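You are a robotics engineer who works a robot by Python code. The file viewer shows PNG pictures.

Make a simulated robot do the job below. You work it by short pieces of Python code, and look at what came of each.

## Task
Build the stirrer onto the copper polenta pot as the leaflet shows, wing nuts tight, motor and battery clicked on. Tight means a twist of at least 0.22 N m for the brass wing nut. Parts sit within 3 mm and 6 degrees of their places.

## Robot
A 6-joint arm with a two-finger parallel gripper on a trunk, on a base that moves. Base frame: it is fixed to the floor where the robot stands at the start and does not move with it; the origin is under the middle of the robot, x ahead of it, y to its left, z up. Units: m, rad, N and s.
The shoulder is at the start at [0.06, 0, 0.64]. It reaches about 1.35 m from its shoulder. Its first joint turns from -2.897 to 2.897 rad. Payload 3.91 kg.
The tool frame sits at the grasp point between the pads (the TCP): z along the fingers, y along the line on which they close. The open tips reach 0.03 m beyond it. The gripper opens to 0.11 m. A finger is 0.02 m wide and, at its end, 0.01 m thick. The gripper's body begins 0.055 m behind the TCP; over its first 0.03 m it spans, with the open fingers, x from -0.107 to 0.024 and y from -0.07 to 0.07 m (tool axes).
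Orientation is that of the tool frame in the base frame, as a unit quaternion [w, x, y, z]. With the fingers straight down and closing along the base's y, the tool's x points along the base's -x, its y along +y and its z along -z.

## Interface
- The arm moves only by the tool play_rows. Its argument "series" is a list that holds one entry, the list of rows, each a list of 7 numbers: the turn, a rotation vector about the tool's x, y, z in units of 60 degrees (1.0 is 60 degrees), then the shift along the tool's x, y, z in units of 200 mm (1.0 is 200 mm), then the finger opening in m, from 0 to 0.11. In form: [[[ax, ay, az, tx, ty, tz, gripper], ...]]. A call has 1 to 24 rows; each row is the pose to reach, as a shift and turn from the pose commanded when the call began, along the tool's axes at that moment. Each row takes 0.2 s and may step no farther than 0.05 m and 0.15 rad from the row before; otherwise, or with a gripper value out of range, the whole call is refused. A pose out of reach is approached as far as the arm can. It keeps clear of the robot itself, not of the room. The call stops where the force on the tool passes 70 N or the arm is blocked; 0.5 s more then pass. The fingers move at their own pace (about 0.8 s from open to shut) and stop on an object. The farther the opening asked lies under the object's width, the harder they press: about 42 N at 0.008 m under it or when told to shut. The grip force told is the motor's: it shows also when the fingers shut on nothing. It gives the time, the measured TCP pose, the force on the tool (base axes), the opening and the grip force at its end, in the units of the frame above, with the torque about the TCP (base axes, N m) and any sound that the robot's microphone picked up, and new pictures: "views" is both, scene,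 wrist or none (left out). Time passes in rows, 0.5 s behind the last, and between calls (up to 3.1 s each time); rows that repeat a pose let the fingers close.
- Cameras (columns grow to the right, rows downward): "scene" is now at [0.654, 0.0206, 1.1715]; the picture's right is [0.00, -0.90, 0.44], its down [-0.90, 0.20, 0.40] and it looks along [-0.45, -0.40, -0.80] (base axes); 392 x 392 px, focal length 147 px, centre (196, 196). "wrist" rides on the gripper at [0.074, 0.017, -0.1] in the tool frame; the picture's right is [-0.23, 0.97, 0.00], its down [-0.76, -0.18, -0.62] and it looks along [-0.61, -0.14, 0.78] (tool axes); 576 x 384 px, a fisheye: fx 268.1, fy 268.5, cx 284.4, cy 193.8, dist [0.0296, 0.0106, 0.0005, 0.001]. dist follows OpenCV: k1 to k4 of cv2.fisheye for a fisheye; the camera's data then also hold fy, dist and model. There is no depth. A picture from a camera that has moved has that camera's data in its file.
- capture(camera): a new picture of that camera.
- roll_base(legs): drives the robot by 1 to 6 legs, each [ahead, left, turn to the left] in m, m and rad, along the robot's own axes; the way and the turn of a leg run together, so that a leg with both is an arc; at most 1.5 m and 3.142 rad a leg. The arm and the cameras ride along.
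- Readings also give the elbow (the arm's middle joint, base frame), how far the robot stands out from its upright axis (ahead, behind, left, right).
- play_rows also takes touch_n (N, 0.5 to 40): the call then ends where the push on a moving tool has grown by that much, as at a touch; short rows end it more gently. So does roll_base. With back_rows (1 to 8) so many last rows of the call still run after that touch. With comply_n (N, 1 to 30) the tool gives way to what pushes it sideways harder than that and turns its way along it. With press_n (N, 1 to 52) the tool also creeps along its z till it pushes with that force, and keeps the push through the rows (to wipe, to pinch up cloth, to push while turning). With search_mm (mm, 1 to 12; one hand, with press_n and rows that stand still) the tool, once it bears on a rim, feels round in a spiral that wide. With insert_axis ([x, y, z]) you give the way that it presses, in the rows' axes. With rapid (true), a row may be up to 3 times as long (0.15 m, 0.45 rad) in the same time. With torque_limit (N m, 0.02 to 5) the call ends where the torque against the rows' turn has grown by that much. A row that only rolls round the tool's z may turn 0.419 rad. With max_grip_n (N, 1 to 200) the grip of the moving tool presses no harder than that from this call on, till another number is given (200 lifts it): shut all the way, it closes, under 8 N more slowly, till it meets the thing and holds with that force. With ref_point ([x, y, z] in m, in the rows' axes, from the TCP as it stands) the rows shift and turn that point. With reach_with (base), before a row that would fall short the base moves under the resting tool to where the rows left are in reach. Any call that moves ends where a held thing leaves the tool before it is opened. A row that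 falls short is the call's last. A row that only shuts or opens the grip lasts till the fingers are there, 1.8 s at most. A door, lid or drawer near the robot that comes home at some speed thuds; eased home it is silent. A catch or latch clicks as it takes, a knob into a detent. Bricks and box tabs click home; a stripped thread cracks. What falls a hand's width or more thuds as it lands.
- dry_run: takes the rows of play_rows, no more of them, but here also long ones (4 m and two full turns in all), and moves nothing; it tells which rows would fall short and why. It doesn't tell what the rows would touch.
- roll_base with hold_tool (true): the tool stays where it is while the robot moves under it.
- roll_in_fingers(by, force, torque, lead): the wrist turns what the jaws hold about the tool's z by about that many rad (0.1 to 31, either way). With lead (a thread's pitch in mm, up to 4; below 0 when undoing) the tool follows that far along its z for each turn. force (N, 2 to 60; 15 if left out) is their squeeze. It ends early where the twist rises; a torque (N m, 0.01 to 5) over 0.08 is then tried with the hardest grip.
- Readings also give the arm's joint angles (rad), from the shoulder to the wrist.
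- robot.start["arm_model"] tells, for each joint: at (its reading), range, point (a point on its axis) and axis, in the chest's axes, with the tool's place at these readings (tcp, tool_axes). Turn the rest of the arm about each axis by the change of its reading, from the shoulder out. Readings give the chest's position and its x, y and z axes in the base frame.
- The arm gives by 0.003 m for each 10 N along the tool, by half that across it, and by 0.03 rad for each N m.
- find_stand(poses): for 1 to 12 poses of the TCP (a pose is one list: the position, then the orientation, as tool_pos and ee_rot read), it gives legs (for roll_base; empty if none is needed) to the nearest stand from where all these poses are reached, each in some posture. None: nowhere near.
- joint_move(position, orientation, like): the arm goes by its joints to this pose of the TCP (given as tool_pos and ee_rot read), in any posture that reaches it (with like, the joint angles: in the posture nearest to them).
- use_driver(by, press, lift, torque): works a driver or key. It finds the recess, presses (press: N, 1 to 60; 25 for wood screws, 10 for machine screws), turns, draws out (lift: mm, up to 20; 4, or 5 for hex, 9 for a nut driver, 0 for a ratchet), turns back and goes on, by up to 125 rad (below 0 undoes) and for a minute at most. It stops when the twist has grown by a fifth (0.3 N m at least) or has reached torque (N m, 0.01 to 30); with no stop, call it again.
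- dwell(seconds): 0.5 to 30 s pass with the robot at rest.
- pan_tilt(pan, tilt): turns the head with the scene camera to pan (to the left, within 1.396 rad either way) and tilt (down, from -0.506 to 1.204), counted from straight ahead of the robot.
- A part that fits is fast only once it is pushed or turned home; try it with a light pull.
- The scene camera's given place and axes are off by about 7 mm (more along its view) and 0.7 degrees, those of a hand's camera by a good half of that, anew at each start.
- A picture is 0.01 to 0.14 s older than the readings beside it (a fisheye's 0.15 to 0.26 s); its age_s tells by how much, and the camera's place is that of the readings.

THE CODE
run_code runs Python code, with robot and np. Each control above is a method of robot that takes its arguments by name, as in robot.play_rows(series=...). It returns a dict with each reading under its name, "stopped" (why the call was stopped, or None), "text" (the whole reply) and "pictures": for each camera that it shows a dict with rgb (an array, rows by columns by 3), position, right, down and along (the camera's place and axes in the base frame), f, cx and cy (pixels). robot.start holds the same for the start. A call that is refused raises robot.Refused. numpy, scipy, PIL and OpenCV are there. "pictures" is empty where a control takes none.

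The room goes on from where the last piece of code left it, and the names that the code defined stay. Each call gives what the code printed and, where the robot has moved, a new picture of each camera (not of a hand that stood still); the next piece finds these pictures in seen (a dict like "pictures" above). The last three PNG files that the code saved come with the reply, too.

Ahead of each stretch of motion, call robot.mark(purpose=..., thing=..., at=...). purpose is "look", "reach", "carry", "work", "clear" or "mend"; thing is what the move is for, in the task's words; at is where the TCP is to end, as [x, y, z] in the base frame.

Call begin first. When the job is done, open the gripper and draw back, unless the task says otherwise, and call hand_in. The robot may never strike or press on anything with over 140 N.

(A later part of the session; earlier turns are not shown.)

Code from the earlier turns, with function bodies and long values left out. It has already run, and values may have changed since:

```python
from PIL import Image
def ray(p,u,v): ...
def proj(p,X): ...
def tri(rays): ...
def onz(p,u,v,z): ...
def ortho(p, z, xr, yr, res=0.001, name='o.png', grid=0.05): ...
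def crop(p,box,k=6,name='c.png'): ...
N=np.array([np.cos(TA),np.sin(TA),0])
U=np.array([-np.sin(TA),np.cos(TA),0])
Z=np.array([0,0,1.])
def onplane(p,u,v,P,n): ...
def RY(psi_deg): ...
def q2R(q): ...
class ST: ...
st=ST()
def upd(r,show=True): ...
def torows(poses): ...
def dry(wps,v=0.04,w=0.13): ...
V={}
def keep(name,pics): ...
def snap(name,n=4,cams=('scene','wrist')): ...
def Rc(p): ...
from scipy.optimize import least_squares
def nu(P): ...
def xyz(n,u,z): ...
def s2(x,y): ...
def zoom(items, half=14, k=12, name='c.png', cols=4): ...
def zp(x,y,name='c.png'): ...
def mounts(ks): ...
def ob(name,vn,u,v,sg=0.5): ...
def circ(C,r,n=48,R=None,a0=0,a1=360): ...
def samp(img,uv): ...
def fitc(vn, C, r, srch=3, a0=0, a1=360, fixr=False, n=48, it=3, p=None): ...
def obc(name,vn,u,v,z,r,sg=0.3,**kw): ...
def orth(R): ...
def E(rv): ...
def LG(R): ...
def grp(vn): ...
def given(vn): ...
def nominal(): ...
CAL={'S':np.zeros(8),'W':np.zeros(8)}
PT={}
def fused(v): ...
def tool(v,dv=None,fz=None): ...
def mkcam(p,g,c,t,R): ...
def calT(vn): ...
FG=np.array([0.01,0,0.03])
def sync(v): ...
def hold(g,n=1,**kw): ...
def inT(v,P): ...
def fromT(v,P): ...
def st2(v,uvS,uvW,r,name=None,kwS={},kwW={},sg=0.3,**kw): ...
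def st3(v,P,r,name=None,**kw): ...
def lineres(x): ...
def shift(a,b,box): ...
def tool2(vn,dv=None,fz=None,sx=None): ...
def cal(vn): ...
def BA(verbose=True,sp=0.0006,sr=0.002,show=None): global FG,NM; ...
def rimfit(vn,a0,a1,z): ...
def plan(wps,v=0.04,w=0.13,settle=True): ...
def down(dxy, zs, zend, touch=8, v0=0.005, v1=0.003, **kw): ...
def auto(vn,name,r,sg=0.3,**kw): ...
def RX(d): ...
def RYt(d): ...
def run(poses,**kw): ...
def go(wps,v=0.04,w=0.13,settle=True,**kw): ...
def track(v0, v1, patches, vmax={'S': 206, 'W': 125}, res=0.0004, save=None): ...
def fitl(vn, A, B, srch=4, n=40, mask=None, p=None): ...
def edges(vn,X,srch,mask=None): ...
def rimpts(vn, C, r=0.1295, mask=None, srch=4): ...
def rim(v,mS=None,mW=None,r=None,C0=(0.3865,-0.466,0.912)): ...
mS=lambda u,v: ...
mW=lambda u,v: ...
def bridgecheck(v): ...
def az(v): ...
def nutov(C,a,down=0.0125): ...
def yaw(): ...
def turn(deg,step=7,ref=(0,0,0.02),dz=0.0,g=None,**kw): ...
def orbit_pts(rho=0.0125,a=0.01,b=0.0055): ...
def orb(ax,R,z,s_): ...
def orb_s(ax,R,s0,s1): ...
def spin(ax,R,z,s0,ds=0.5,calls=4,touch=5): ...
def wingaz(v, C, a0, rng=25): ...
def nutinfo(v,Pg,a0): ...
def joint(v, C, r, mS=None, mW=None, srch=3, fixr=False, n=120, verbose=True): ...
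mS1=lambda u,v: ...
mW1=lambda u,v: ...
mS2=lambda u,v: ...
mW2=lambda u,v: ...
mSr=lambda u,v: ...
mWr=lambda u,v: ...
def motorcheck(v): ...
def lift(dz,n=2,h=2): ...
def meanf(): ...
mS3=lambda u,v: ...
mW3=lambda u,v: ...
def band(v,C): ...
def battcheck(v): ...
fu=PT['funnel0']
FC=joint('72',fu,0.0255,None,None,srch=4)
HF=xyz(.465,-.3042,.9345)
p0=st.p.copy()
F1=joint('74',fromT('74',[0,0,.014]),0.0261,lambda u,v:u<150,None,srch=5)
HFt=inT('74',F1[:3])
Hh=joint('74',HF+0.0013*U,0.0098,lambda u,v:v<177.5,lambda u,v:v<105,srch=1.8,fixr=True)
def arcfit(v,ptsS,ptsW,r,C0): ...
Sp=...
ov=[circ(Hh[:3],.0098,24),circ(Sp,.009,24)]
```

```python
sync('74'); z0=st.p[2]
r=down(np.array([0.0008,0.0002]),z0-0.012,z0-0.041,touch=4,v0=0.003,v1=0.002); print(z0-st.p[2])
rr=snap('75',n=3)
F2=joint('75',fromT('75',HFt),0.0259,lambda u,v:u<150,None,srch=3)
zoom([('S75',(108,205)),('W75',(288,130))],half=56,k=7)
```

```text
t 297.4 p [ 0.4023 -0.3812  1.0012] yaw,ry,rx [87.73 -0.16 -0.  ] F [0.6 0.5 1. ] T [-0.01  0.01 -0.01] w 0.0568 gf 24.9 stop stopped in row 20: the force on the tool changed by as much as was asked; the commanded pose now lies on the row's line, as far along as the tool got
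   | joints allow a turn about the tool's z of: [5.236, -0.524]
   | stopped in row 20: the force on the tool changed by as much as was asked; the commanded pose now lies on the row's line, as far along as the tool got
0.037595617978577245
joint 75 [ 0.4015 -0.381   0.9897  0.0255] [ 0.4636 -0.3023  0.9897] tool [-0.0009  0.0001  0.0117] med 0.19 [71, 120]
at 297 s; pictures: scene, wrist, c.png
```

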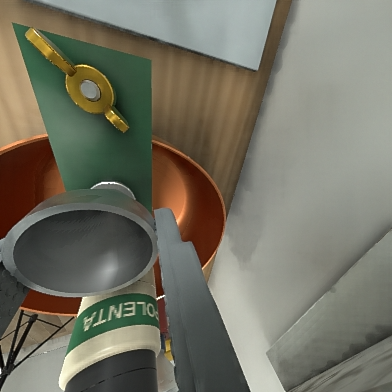

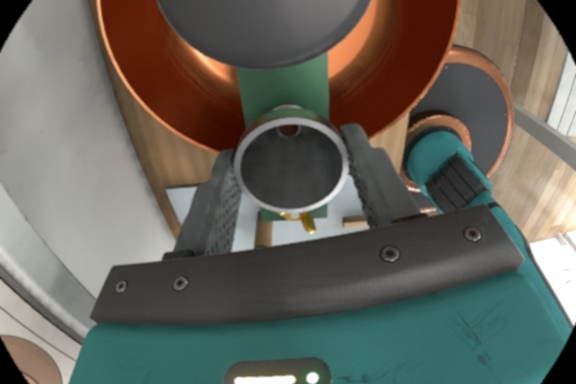

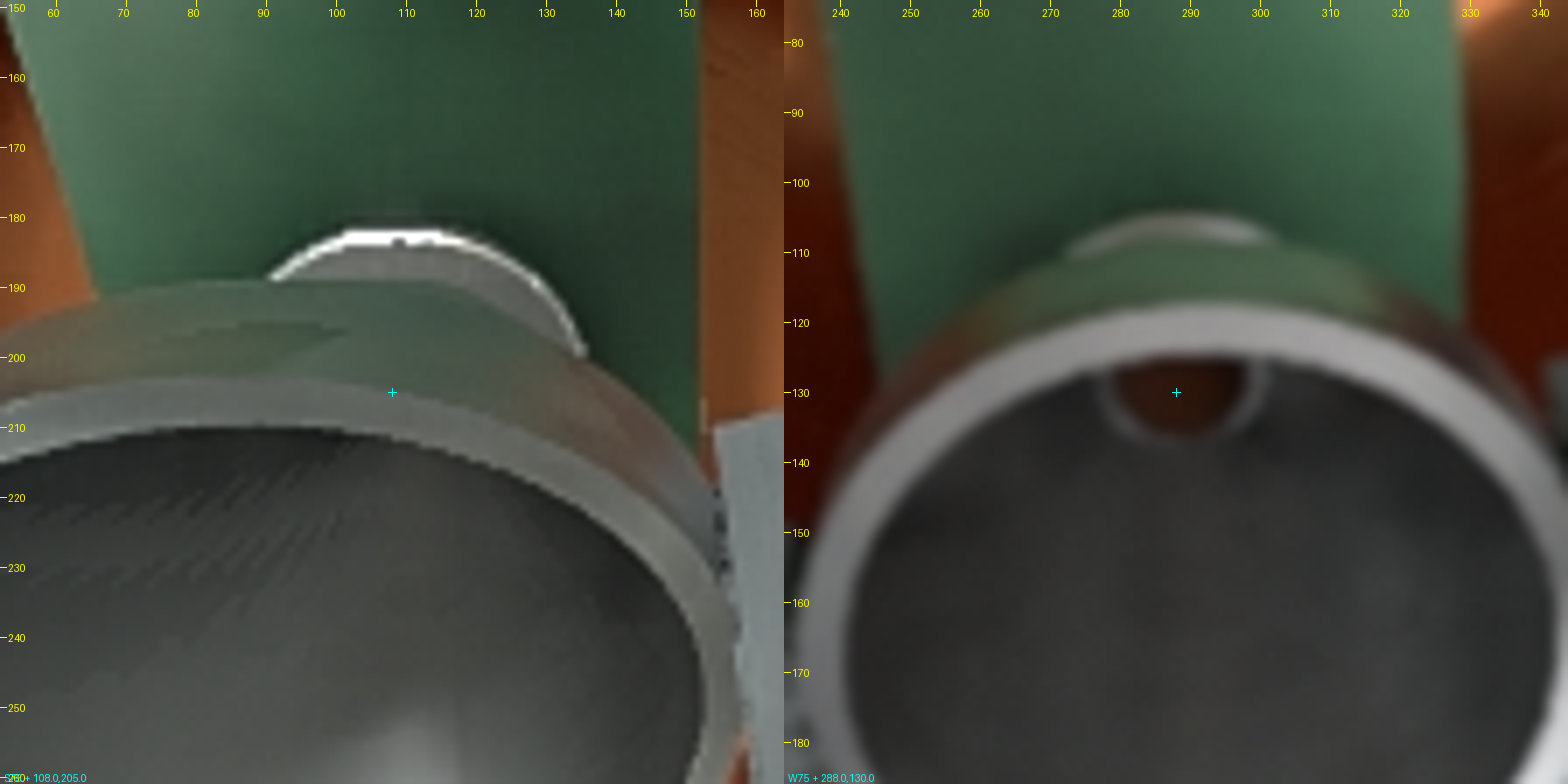

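```python
def boxpts(a,b,n=5): return np.stack(np.meshgrid(*[np.linspace(a[i],b[i],n) for i in range(3)]),-1).reshape(-1,3)
def handpts(w):
    d={'finger':(np.r_[boxpts((-.0105,w/2,-.055),(.0105,w/2+.015,.03)),boxpts((-.0105,-w/2-.015,-.055),(.0105,-w/2,.03))],0),
       'body':(boxpts((-.026,-.064,-.135),(.026,.064,-.055),7),0),'head':(boxpts((-.114,-.066,-.155),(-.05,.02,-.052),7),0),
       'cam':(np.array([[.076,.017,-.104],[.05,.01,-.11]]),.024),'wrist':(np.array([[0,0,-.205]]),.07),'flange':(np.array([[0,0,-.14],[0,0,-.17]]),.05)}
    return d
def dbox(P,a,b): return np.linalg.norm(np.maximum(np.maximum(np.array(a)-P,P-np.array(b)),0),axis=1)
def dcyl(P,n,u,r,z0,z1): return np.hypot(np.maximum(np.hypot(P[:,0]-n,P[:,1]-u)-r,0),np.maximum(np.maximum(z0-P[:,2],P[:,2]-z1),0))
ENV={'shelf':lambda P:dbox(P,(.549,-.6,1.055),(.7,-.12,1.09)),'board':lambda P:dbox(P-np.c_[np.clip(P[:,2]-1.08,0,None)*.27,0*P[:,:2]],(.553,-.59,1.08),(.7,-.14,1.37)),'wall':lambda P:.68-P[:,0],
     'pot':lambda P:dcyl(P,.464,-.388,.131,.8,.912),'bridge':lambda P:dbox(P,(.435,-.562,.89),(.494,-.214,.935)),'motor':lambda P:dcyl(P,.464,-.388,.029,.93,1.008),'batt':lambda P:dcyl(P,.464,-.388,.024,1,1.041),
     'funnel':lambda P:dcyl(P,.4645,-.303,.0295,.95,.99),'nutA':lambda P:dcyl(P,.465,-.236,.021,.93,.958),'nutB':lambda P:dcyl(P,.4626,-.542,.021,.93,.958),'mill':lambda P:dcyl(P,.489,-.70,.06,.8,1.08),'table':lambda P:dbox(P,(.317,-1.2,.7),(.69,.235,.826))}
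NU=np.c_[N,U,Z]
def clear(poses,extra=None,top=5):
    best={}
    for i,(p,R,g) in enumerate(poses):
        H=handpts(g)
        if extra is not None: H['held']=extra
        for hn,(Q,rad) in H.items():
            P=(np.array(p)+Q@R.T)@NU
            for en,f in ENV.items():
                d=f(P).min()-rad
                if d<best.get((hn,en),(9,))[0]: best[(hn,en)]=(round(float(d),4),i)
    print(len(poses),'rows',sorted(best.items(),key=lambda kv:kv[1])[:top])
BA(False,sp=0.001,sr=0.003,show=['thermo'])
th=PT['thermo']; RT=RY(-25)@RYt(-42); GP=np.array([0,0,0.024]); gpt=th-[0,0,0.0055]; tg=gpt-RT@GP
sync('75'); p0=st.p.copy(); g0=st.g; st.g=0.072
wpsT=[(p0+[-0.002,0,0.034],None,0.072),(xyz(.42,-.26,1.04),RY(62)@RYt(-8),0.066),(xyz(.41,-.17,1.01),RY(10)@RYt(-30),0.056),(tg-RT@[0,0,0.05]+[0,0,.008],RT,0.05)]
clear(plan(wpsT,0.035,0.135)); dry(wpsT,0.035,0.135); st.g=g0
clear([(tg+[0,0,z],RT,0.05) for z in np.arange(0,.1,.01)])
HT=xyz(.4635,-.4715,.9345); RP=RY(-5)@RYt(-42)
clear([(HT+[0,0,.0165+z]-RP@GP,RP,0.048) for z in np.arange(0,.1,.01)])
```

```text
res shaft1 S16 [-1.06 -0.05]
  res knob0 W0 [-0.82 -0.31]
  res shaft0 W11 [-2.09 -0.28]
  res shaft1 W16 [-1.17 -0.06]
  res washer0 W3 [-0.25  0.86]
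cost 95.2 n 567 280 S [ 0.0028 -0.0019 -0.0065 -0.0059 -0.0024  0.0098 -0.0001] W [-0.0027  0.0007  0.003  -0.0002 -0.0004  0.008  -0.0047] FG [0.0097 0.0009 0.0293]
thermo [ 0.4834 -0.2019  0.9023] [ 0.512  -0.1114  0.9023] [0.0004 0.0004 0.0008]
21 rows [(('finger', 'funnel'), (0.0054, 0)), (('body', 'shelf'), (0.0187, 0)), (('body', 'board'), (0.0237, 0)), (('head', 'shelf'), (0.0275, 0)), (('finger', 'nutA'), (0.0298, 11))]
21 rows; every row is in reach
10 rows [(('head', 'shelf'), (0.0063, 6)), (('head', 'board'), (0.0141, 5)), (('body', 'nutA'), (0.0523, 0)), (('head', 'nutA'), (0.0538, 0)), (('body', 'bridge'), (0.0576, 0))]
10 rows [(('finger', 'bridge'), (0.0045, 0)), (('finger', 'nutB'), (0.0103, 0)), (('finger', 'motor'), (0.0151, 5)), (('finger', 'batt'), (0.0201, 9)), (('body', 'batt'), (0.022, 0))]
at 297 s; pictures: scene, wrist
```

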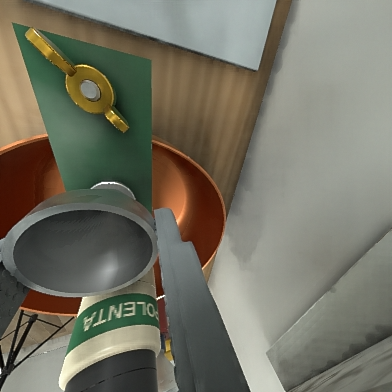

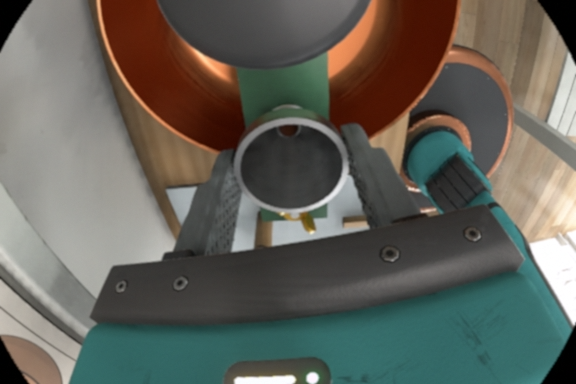

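```python
TH=46; RT=RY(-25)@RYt(-TH); RP=RY(-5)@RYt(-TH); tg=gpt-RT@GP
clear([(tg+[0,0,z],RT,0.05) for z in np.arange(0,.1,.01)]); clear([(HT+[0,0,.0165+z]-RP@GP,RP,0.048) for z in np.arange(0,.1,.01)])
robot.mark(purpose="clear",thing="funnel",at=[float(p0[0]),float(p0[1]),1.035])
r=hold(0.072); p0=st.p.copy()
robot.mark(purpose="reach",thing="thermometer",at=[float(x) for x in tg])
wpsT=[(p0+[-0.001,0,0.036],None,0.072),(xyz(.42,-.26,1.045),RY(62)@RYt(-8),0.066),(xyz(.41,-.17,1.01),RY(10)@RYt(-32),0.056),(tg-RT@[0,0,0.045]+[0,0,.005],RT,0.052)]
clear(plan(wpsT,0.03,0.135))
r=go(wpsT,v=0.03,w=0.135)
rr=snap('76',n=4); print(r['joint angles'])
T1=joint('76',th,0.017,None,None,srch=5)
ov=[circ(T1[:3],T1[3],36),T1[:3]]
zoom([('S76',T1[:3],ov),('W76',T1[:3],ov)],half=50,k=8)
```

```text
10 rows [(('head', 'shelf'), (0.0143, 5)), (('head', 'board'), (0.0235, 5)), (('body', 'nutA'), (0.0532, 0)), (('head', 'nutA'), (0.0534, 0)), (('body', 'bridge'), (0.0575, 0))]
10 rows [(('finger', 'bridge'), (0.0043, 0)), (('finger', 'nutB'), (0.0104, 0)), (('finger', 'motor'), (0.0151, 5)), (('finger', 'batt'), (0.0201, 9)), (('body', 'batt'), (0.0268, 0))]
t 297.9 p [ 0.4024 -0.3811  1.0008] yaw,ry,rx [87.73 -0.16 -0.  ] F [ 0.3  0.2 -0.1] T [ 0.01 -0.03  0.  ] w 0.0718 gf 0.0 stop None
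   | mean force: [-0.1, -0.16, 0.48]
   | joints allow a turn about the tool's z of: [5.236, -0.524]
21 rows [(('finger', 'funnel'), (0.0063, 0)), (('body', 'shelf'), (0.0177, 0)), (('body', 'board'), (0.0227, 0)), (('head', 'shelf'), (0.0264, 0)), (('finger', 'nutA'), (0.0307, 11))]
t 302.8 p [ 0.4375 -0.1816  0.9492] yaw,ry,rx [-33.74 -40.7  -23.39] F [-0.7 -0.1 -0.1] T [-0.02  0.01  0.02] w 0.0533 gf 0.0 stop None
   | joints allow a turn about the tool's z of: [2.967, -2.967]
[0.459, -0.555, 0.0, 2.347, 0.031, 0.546, -0.042]
joint 76 [ 0.484  -0.2022  0.9009  0.0171] [ 0.5125 -0.1115  0.9009] tool [-0.0004  0.001   0.0703] med 0.32 [67, 120]
at 303 s; pictures: scene, wrist, c.png
```

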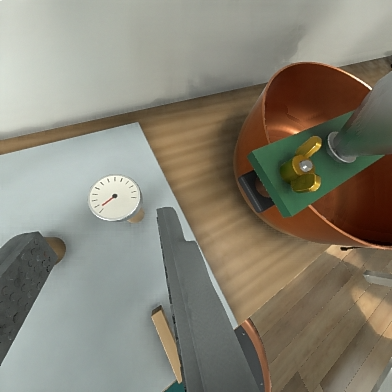

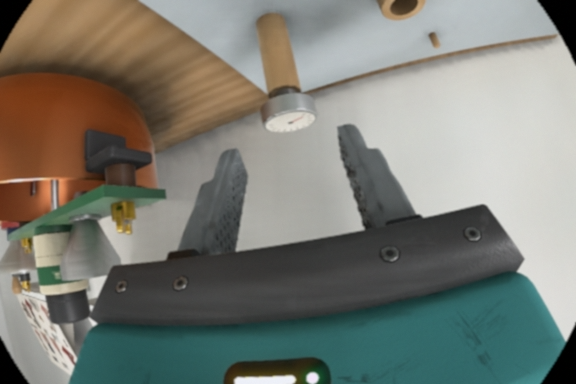

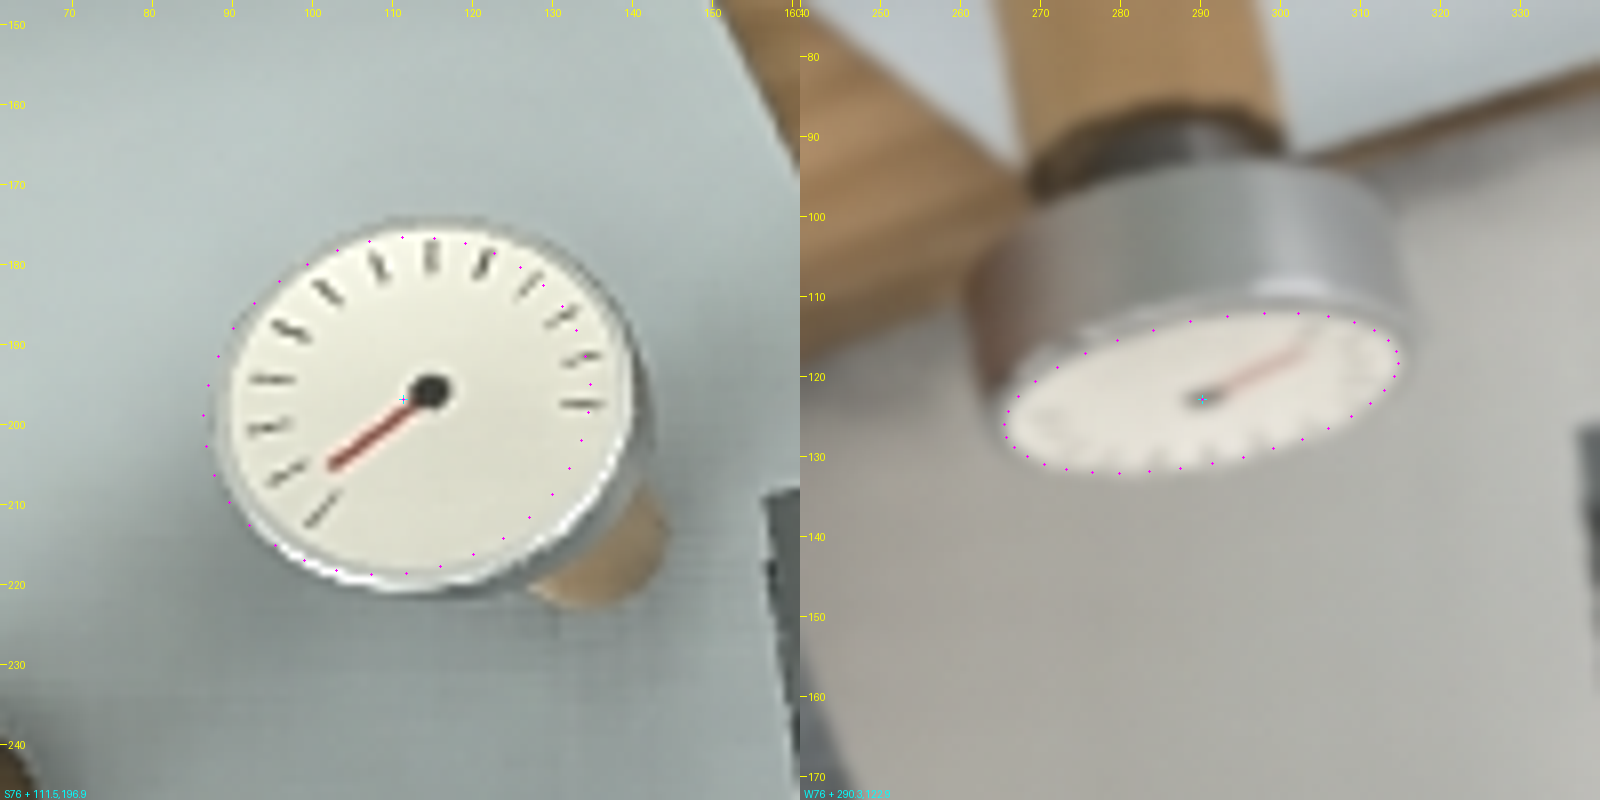

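```python
HP={}
def headcam(q,hp,t,R):
    piv=t+R@[-.09,0.001,-.1296]; Q=E(R[:,0]*hp[0])@E(np.array(q['right'])*hp[1]); q=dict(q)
    q['position']=piv+Q@(q['position']-piv)
    for k in ('right','down','along'): q[k]=Q@q[k]
    return q
def cal(vn):
    t,R=tool2(vn); q=mkcam(V[vn],grp(vn),CAL[vn[0]],t,R)
    return headcam(q,HP[vn],t,R) if vn in HP else q
def headfix(v,w,corners,pairs):
    def f(x):
        HP['S'+v]=x; q=cal('S'+v); out=[]
        for sx,sy,u,vv in corners: out+=list((proj(q,fromT(v,[sx*FG[0],sy*(w/2+FG[1]),FG[2]]))-[u,vv])/0.7)
        for a,b in pairs:
            X=tri([ray(q,*a),ray(cal('W'+v),*b)])[0]; out+=list((proj(q,X)-a)/0.2)
        return out
    o=least_squares(f,[1e-4,1e-4],x_scale=1e-3); HP['S'+v]=o.x; print('head play',o.x,o.fun.round(1))
headfix('76',0.0533,[(-1,-1,156,209)],[((114.7,196),(290.3,122.8))])
T1,e=tri([ray(cal('S76'),114.7,196),ray(cal('W76'),290.3,122.8)]); print(T1,nu(T1),e,th)
ov=[circ(T1,.018,36),circ(T1-[0,0,.013],.018,36),circ([T1[0],T1[1],.811],.0115,24)]
zoom([('S76',T1,ov),('W76',T1-[0,0,.04],ov)],half=66,k=6)
crop(V['W76'],(0,110,180,340),6,None).rotate(180).save('a.png'); crop(V['S76'],(225,80,392,230),6,'b.png')
```

```text
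head play [-0.014  -0.0032] [-2.5 -0.3  1.5  0.1]
[ 0.4836 -0.2018  0.9011] [ 0.5121 -0.1111  0.9011] [0.0002, 0.0002] [ 0.4834 -0.2019  0.9023]
at 303 s; pictures: c.png, a.png, b.png
```

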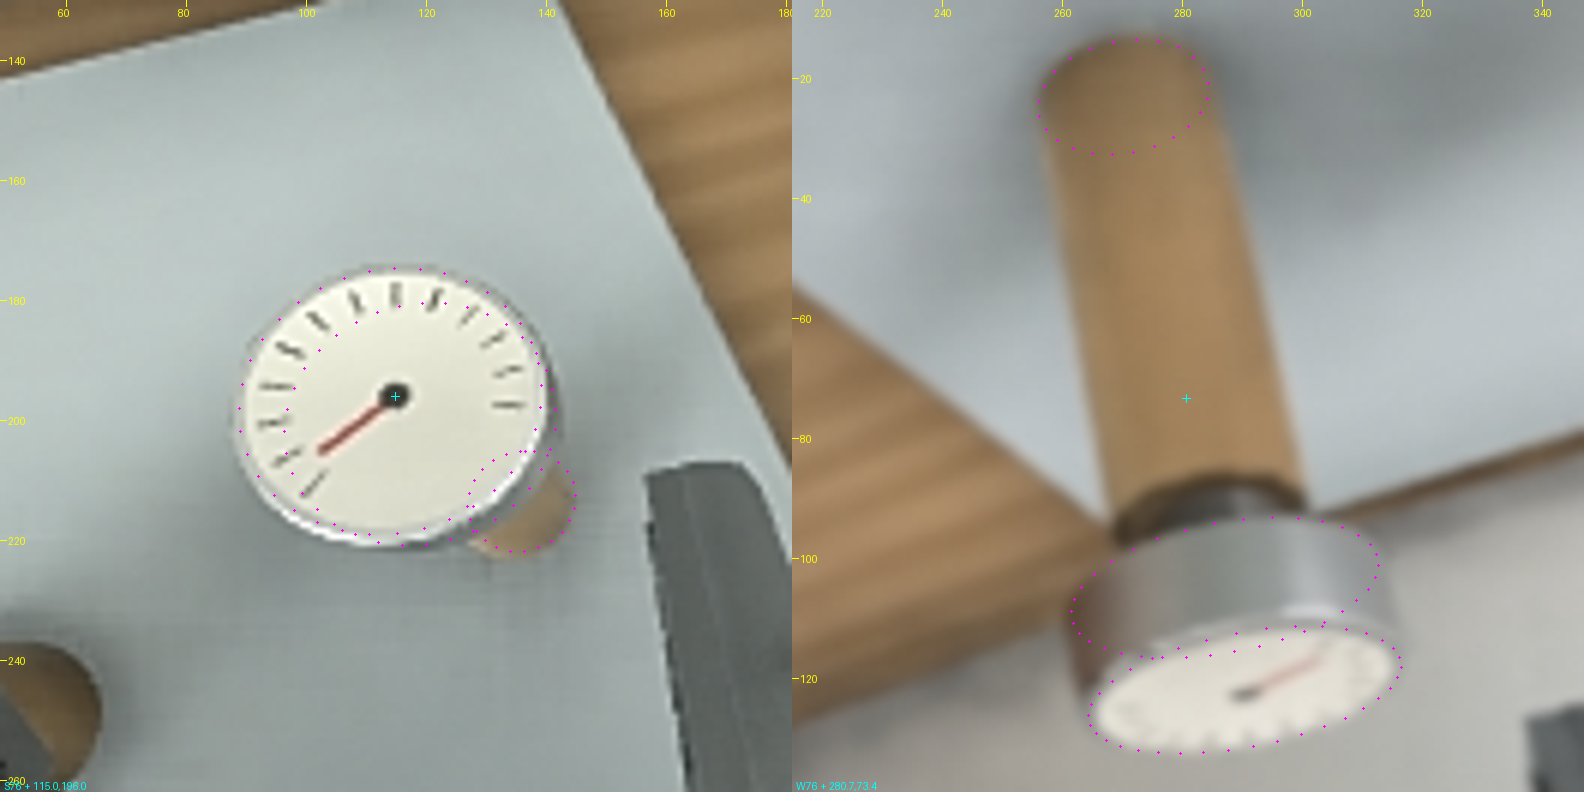

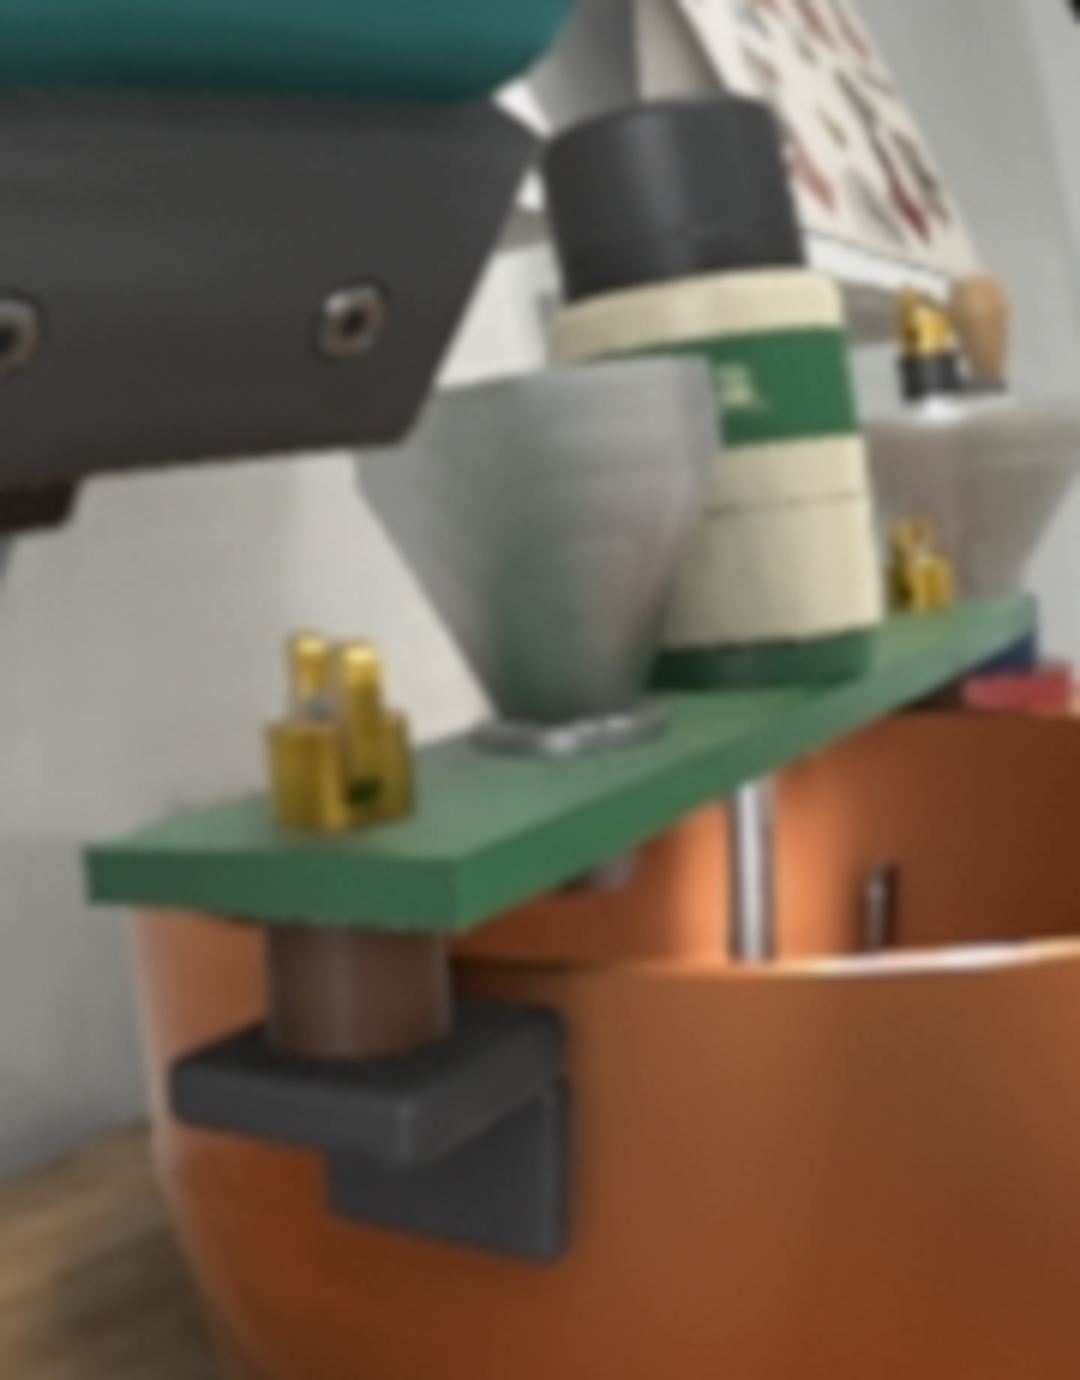

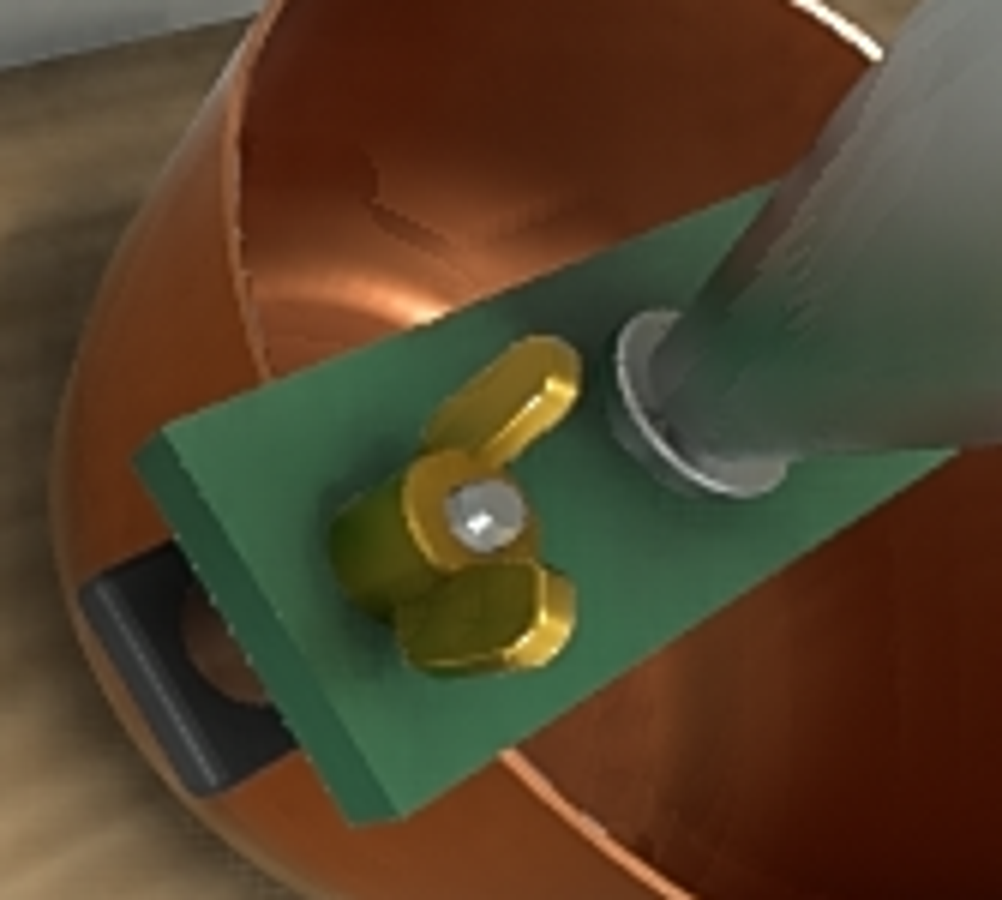

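```python
sync('76'); tg=T1-[0,0,0.0055]-RT@GP
r=go([(tg,RT,0.05)],v=0.016)
rr=snap('77',n=3); P=st3('77',T1,0.0017,srch=4); print('want',RT.T@(T1-tg))
zoom([('S77',P),('W77',P)],half=50,k=8)
```

```text
t 304.4 p [ 0.4675 -0.1947  0.9114] yaw,ry,rx [-34.04 -40.91 -23.97] F [-1.4  0.2 -0.2] T [-0.04 -0.03  0.01] w 0.0498 gf 0.1 stop None
   | joints allow a turn about the tool's z of: [2.967, -2.967]
None C [ 0.4852 -0.2014  0.9013] nu [ 0.5136 -0.1105  0.9013] tool [-0.0049  0.0016  0.0205] gap 0.0004 r 0.0024 0.0018 rms 0.34 0.13 [ 90.8 240.2] [294.6 167.2]
want [-0.004  -0.      0.0202]
at 304 s; pictures: scene, wrist, c.png
```

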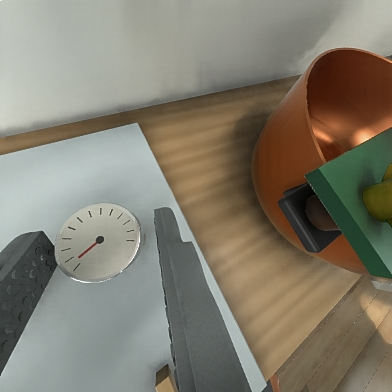

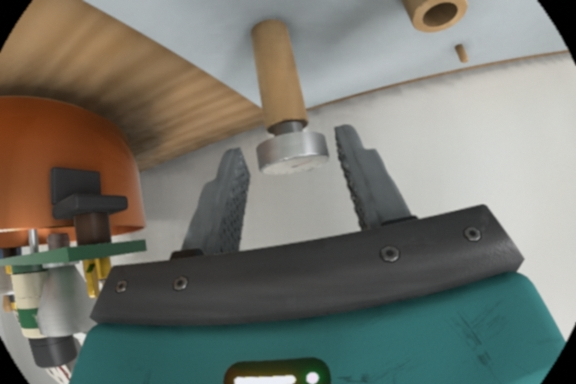

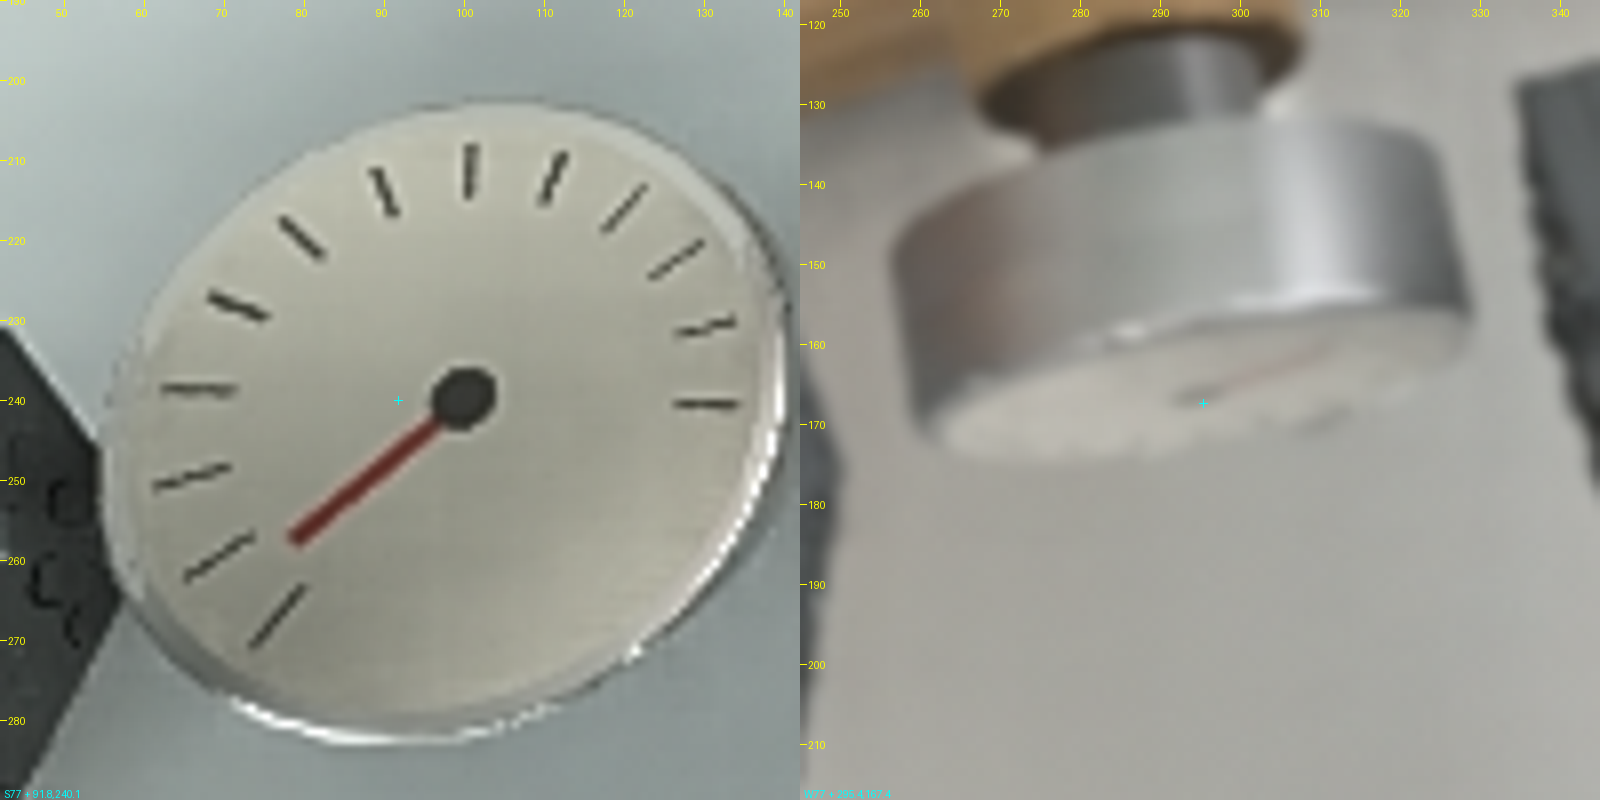

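```python
headfix('77',0.0498,[(-1,-1,152.7,209.8)],[((100,239.8),(294.6,167.2))])
P=tri([ray(cal('S77'),100,239.8),ray(cal('W77'),294.6,167.2)])[0]; o77=inT('77',P); print(o77)
sync('77')
r=run([(st.p+st.R@[0,0.8*o77[1],0],st.R,0.029)])
assert 0.035<st.w<0.040
rr=snap('78',n=2); sync('78')
robot.mark(purpose="carry",thing="thermometer",at=[float(x) for x in HT+[0,0,.0165]-RP@GP])
p0=st.p.copy()
r=go([(p0+[0,0,0.082],None,None)],v=0.012)
rr=snap('79',n=4)
zoom([('S79',(105,240)),('W79',(285,100))],half=80,k=5)
```

```text
head play [-0.021 -0.001] [ 0.7  0.1 -0.3  0. ]
[-0.0043  0.0013  0.0199]
t 305.4 p [ 0.4686 -0.1943  0.9123] yaw,ry,rx [-34.   -40.81 -23.92] F [-0.3  0.3  0.4] T [ 0.    0.01 -0.01] w 0.0359 gf 37.1 stop None
   | joints allow a turn about the tool's z of: [2.967, -2.967]
t 307.6 p [ 0.4686 -0.1948  0.9944] yaw,ry,rx [-34.   -40.81 -23.92] F [ 0.7 -0.3 -0.3] T [-0.01 -0.01 -0.03] w 0.0359 gf 37.0 stop None
   | joints allow a turn about the tool's z of: [2.967, -2.967]
at 308 s; pictures: scene, wrist, c.png
```

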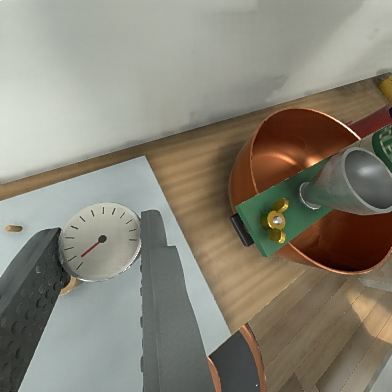

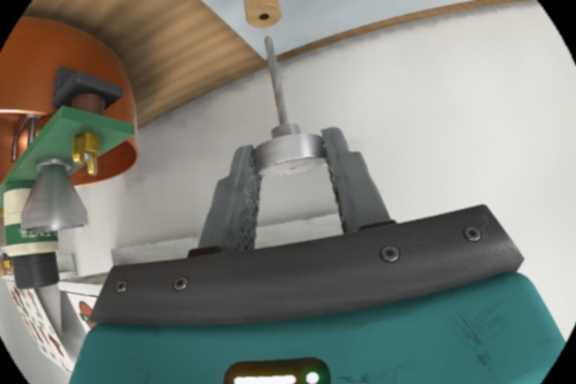

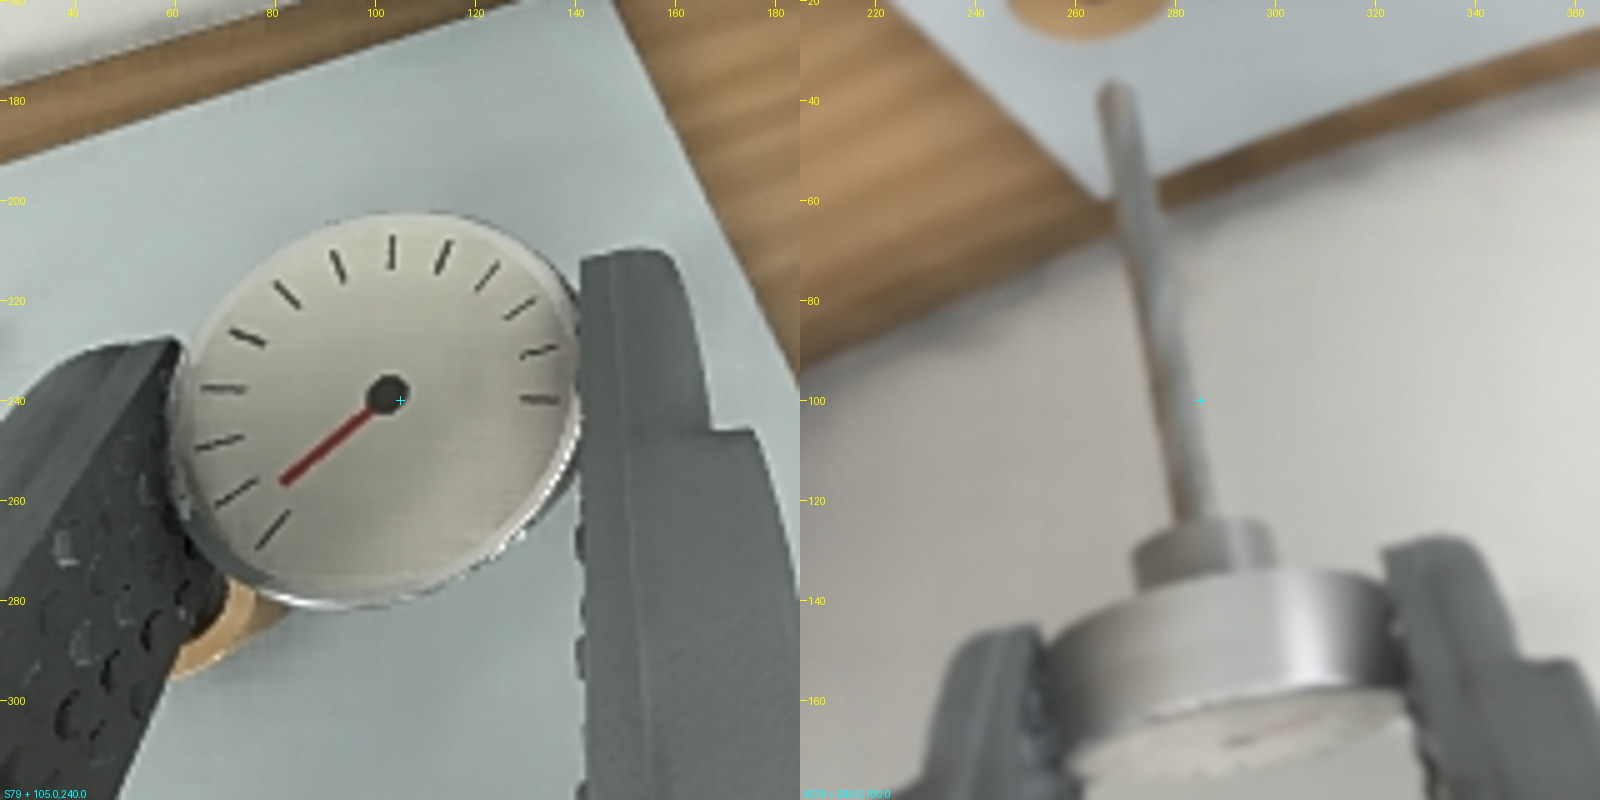

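```python
headfix('79',0.0375,[(-1,-1,141.2,211.6)],[((102.4,238.9),(292.5,168))])
D79=tri([ray(cal('S79'),102.4,238.9),ray(cal('W79'),292.5,168)])[0]; HD=inT('79',D79)
axT=tool('78')[1].T@(-Z); o,dd=ray(calT('W79'),267.9,38.3); X,e=tri([(HD,axT),(o,dd)]); Ls=(X-HD)@axT; HTip=o+dd*((X-o)@dd); print(HD,axT,X,e,Ls,HTip)
print(shift(V['W78'],V['W79'],(272,128,310,165)),shift(V['S78'],V['S79'],(70,208,135,275)))
ovT=[fromT('79',HD+axT*s_) for s_ in np.arange(0,Ls+.001,Ls/8)]
zoom([('W78',(288,140)),('W79',(288,140),ovT),('W79',(268,35),ovT)],half=36,k=7)
sync('79')
# lean so that the stem hangs plumb
a=(HTip-HD)/np.linalg.norm(HTip-HD); w_=np.cross(RP@a,-Z); RP2=E(w_)@RP; print(np.degrees(w_))
tgP=HT+[0,0,0.012]-RP2@HTip; n1=nu(tgP); print(n1)
wps=[(xyz(.42,-.125,1.02),None,None),(xyz(.37,-.24,1.04),RY(-14)@RYt(-TH),None),(xyz(.37,-.42,1.045),RP2,None),(xyz(.405,n1[1]-.002,1.045),RP2,None),(tgP,RP2,None)]
held=(np.array([HD+a*s_ for s_ in np.arange(0,Ls+.001,.008)]+list(circ(HD+a*.006,.017,12,RYt(TH)))),0.003)
clear(plan(wps,0.03),held,7); dry(wps,0.03)
```

```text
head play [-0.0205 -0.0018] [ 0.9  0.1 -0.4  0. ]
[-0.0044  0.0001  0.0198] [0.7221 0.0021 0.6918] [0.0573 0.0002 0.079 ] [0.0, 0.0] 0.08554834957556083 [0.0573 0.0002 0.079 ]
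[-0.6051  0.0199] [ 0.0496 -0.1453]
[-0.0743 -0.2298  0.    ]
[ 0.4462 -0.4732  1.0425]
21 rows [(('held', 'bridge'), (0.014, 20)), (('finger', 'motor'), (0.0266, 19)), (('finger', 'batt'), (0.0297, 20)), (('held', 'pot'), (0.037, 9)), (('head', 'shelf'), (0.0372, 0)), (('held', 'batt'), (0.0376, 13)), (('held', 'motor'), (0.0381, 13))]
21 rows; every row is in reach
at 308 s; pictures: scene, wrist, c.png
```

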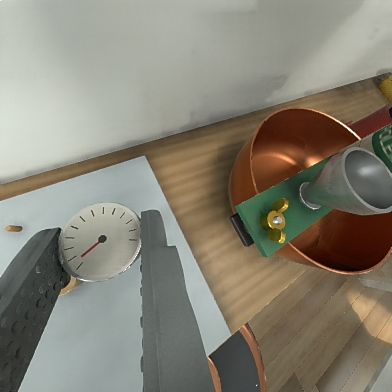

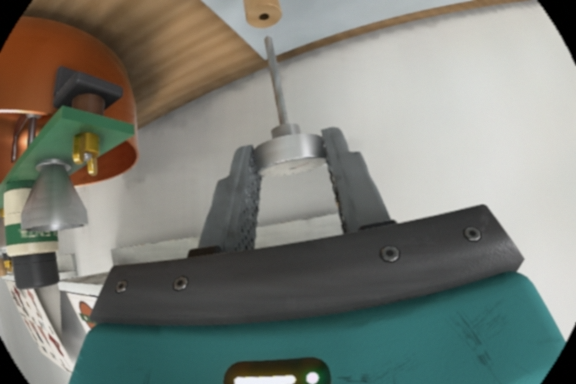

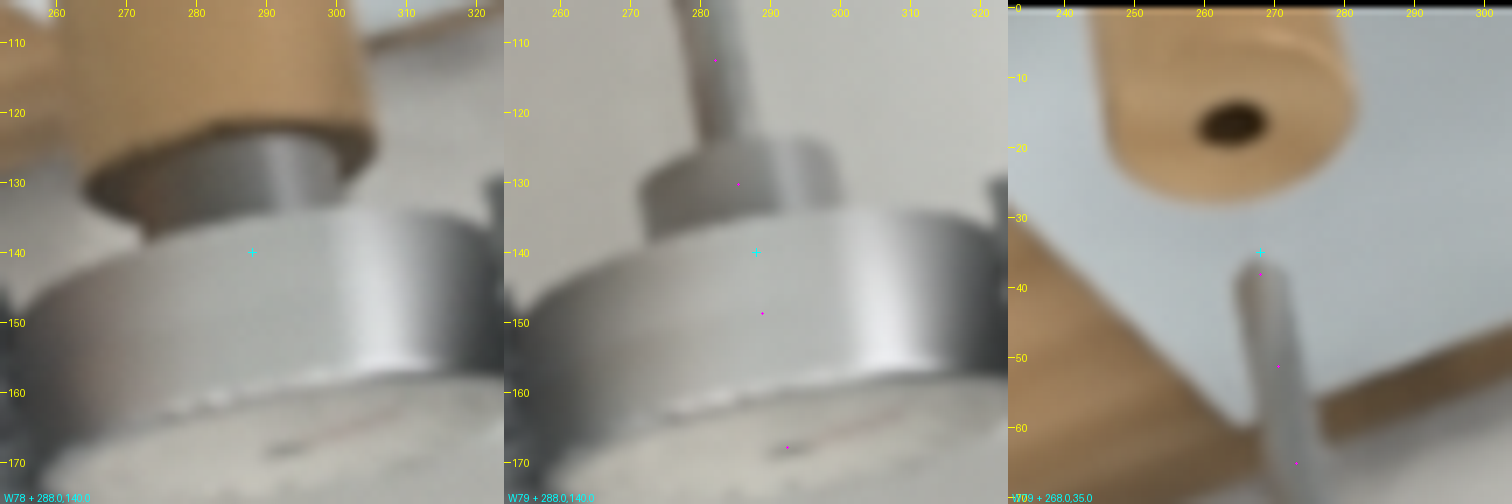

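```python
wps=[(xyz(.42,-.125,1.02),None,None),(xyz(.37,-.24,1.04),RY(-14)@RYt(-TH),None),(xyz(.37,-.42,1.043),RP2,None),(xyz(n1[0]-.046,n1[1],1.04),RP2,None)]
clear(plan(wps,0.03),held,4)
r=go(wps,v=0.03)
rr=snap('80',n=4); HP['S80']=HP['S79']
zoom([('S80',HT),('W80',HT),('S80',(102.4,238.9)),('W80',(292.5,168)),('S80',(141.2,211.6)),('W80',(267.9,38.3))],half=14,k=14,cols=4)
```

```text
19 rows [(('held', 'bridge'), (0.0197, 18)), (('held', 'pot'), (0.0345, 18)), (('held', 'motor'), (0.0363, 12)), (('held', 'batt'), (0.0367, 12))]
t 312.4 p [ 0.3076 -0.5361  1.0404] yaw,ry,rx [ -7.27 -45.7   -5.43] F [ 0.4 -0.3  0.3] T [ 0.01  0.01 -0.02] w 0.0359 gf 36.9 stop None
   | joints allow a turn about the tool's z of: [4.363, -1.396]
at 312 s; pictures: scene, wrist, c.png
```

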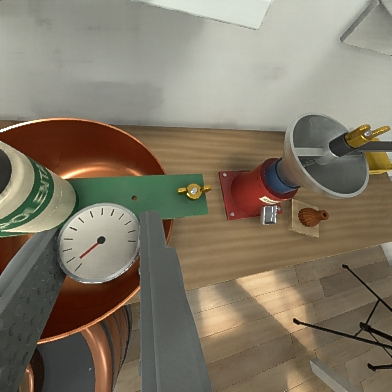

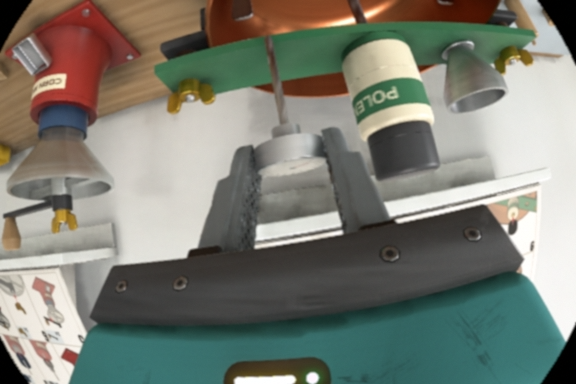

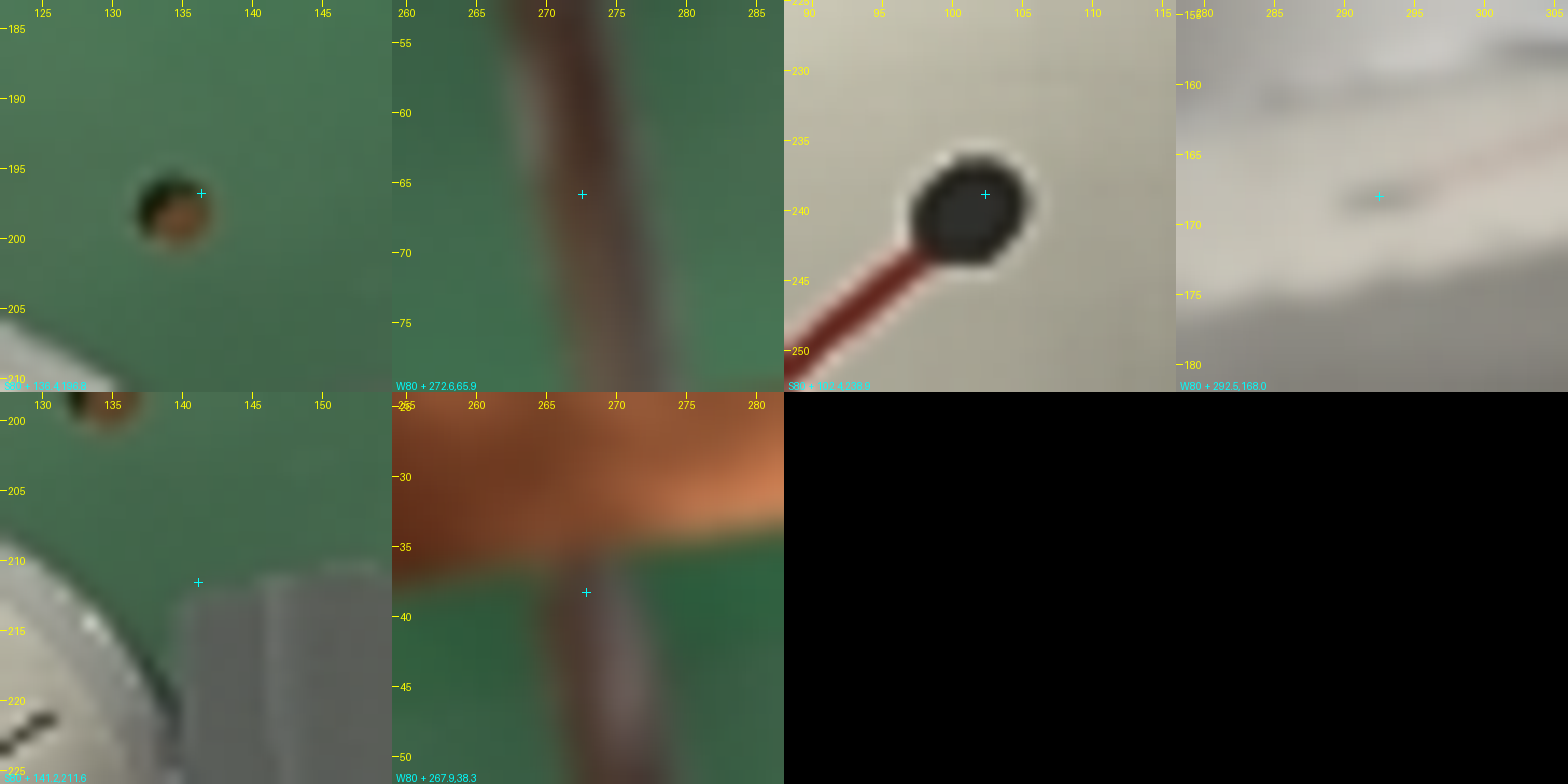

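```python
import inspect
headfix('80',0.0375,[(-1,-1,139.7,212.6)],[((101.2,240.0),(292.5,168))])
hole=onz(cal('S80'),134.4,198,0.9345); print('hole S80',hole,nu(hole),'nominal',nu(HT))
stS=onz(cal('S80'),194,191,0.950); stW=onz(cal('W80'),191,98,0.950); print(nu(stS),nu(stW))
t,R=tool('80'); tip=t+R@HTip; print('tip',tip,nu(tip)); print('axis',R@(HTip-HD)/np.linalg.norm(HTip-HD))
zoom([('S80',hole,[HT,tip]),('W80',hole,[HT,tip]),('S80',xyz(.4626,-.542,.950)),('W80',xyz(.4626,-.542,.950))],half=25,k=8,name='c.png',cols=2)
Image.fromarray(V['S80']['rgb']).resize((1176,1176),Image.BICUBIC).save('a.png')
Image.fromarray(V['W80']['rgb']).resize((1152,768),Image.BICUBIC).save('b.png')
```

```text
head play [-0.0166  0.0011] [ 1.4  0.1 -0.7  0. ]
hole S80 [ 0.3706 -0.5461  0.9345] [ 0.4631 -0.4702  0.9345] nominal [ 0.4635 -0.4715  0.9345]
[ 0.4619 -0.5396  0.95  ] [ 0.4581 -0.5393  0.95  ]
tip [ 0.324  -0.538   0.9443] [ 0.4157 -0.4706  0.9443]
axis [-0.0046 -0.0018 -1.    ]
at 312 s; pictures: c.png, a.png, b.png
```

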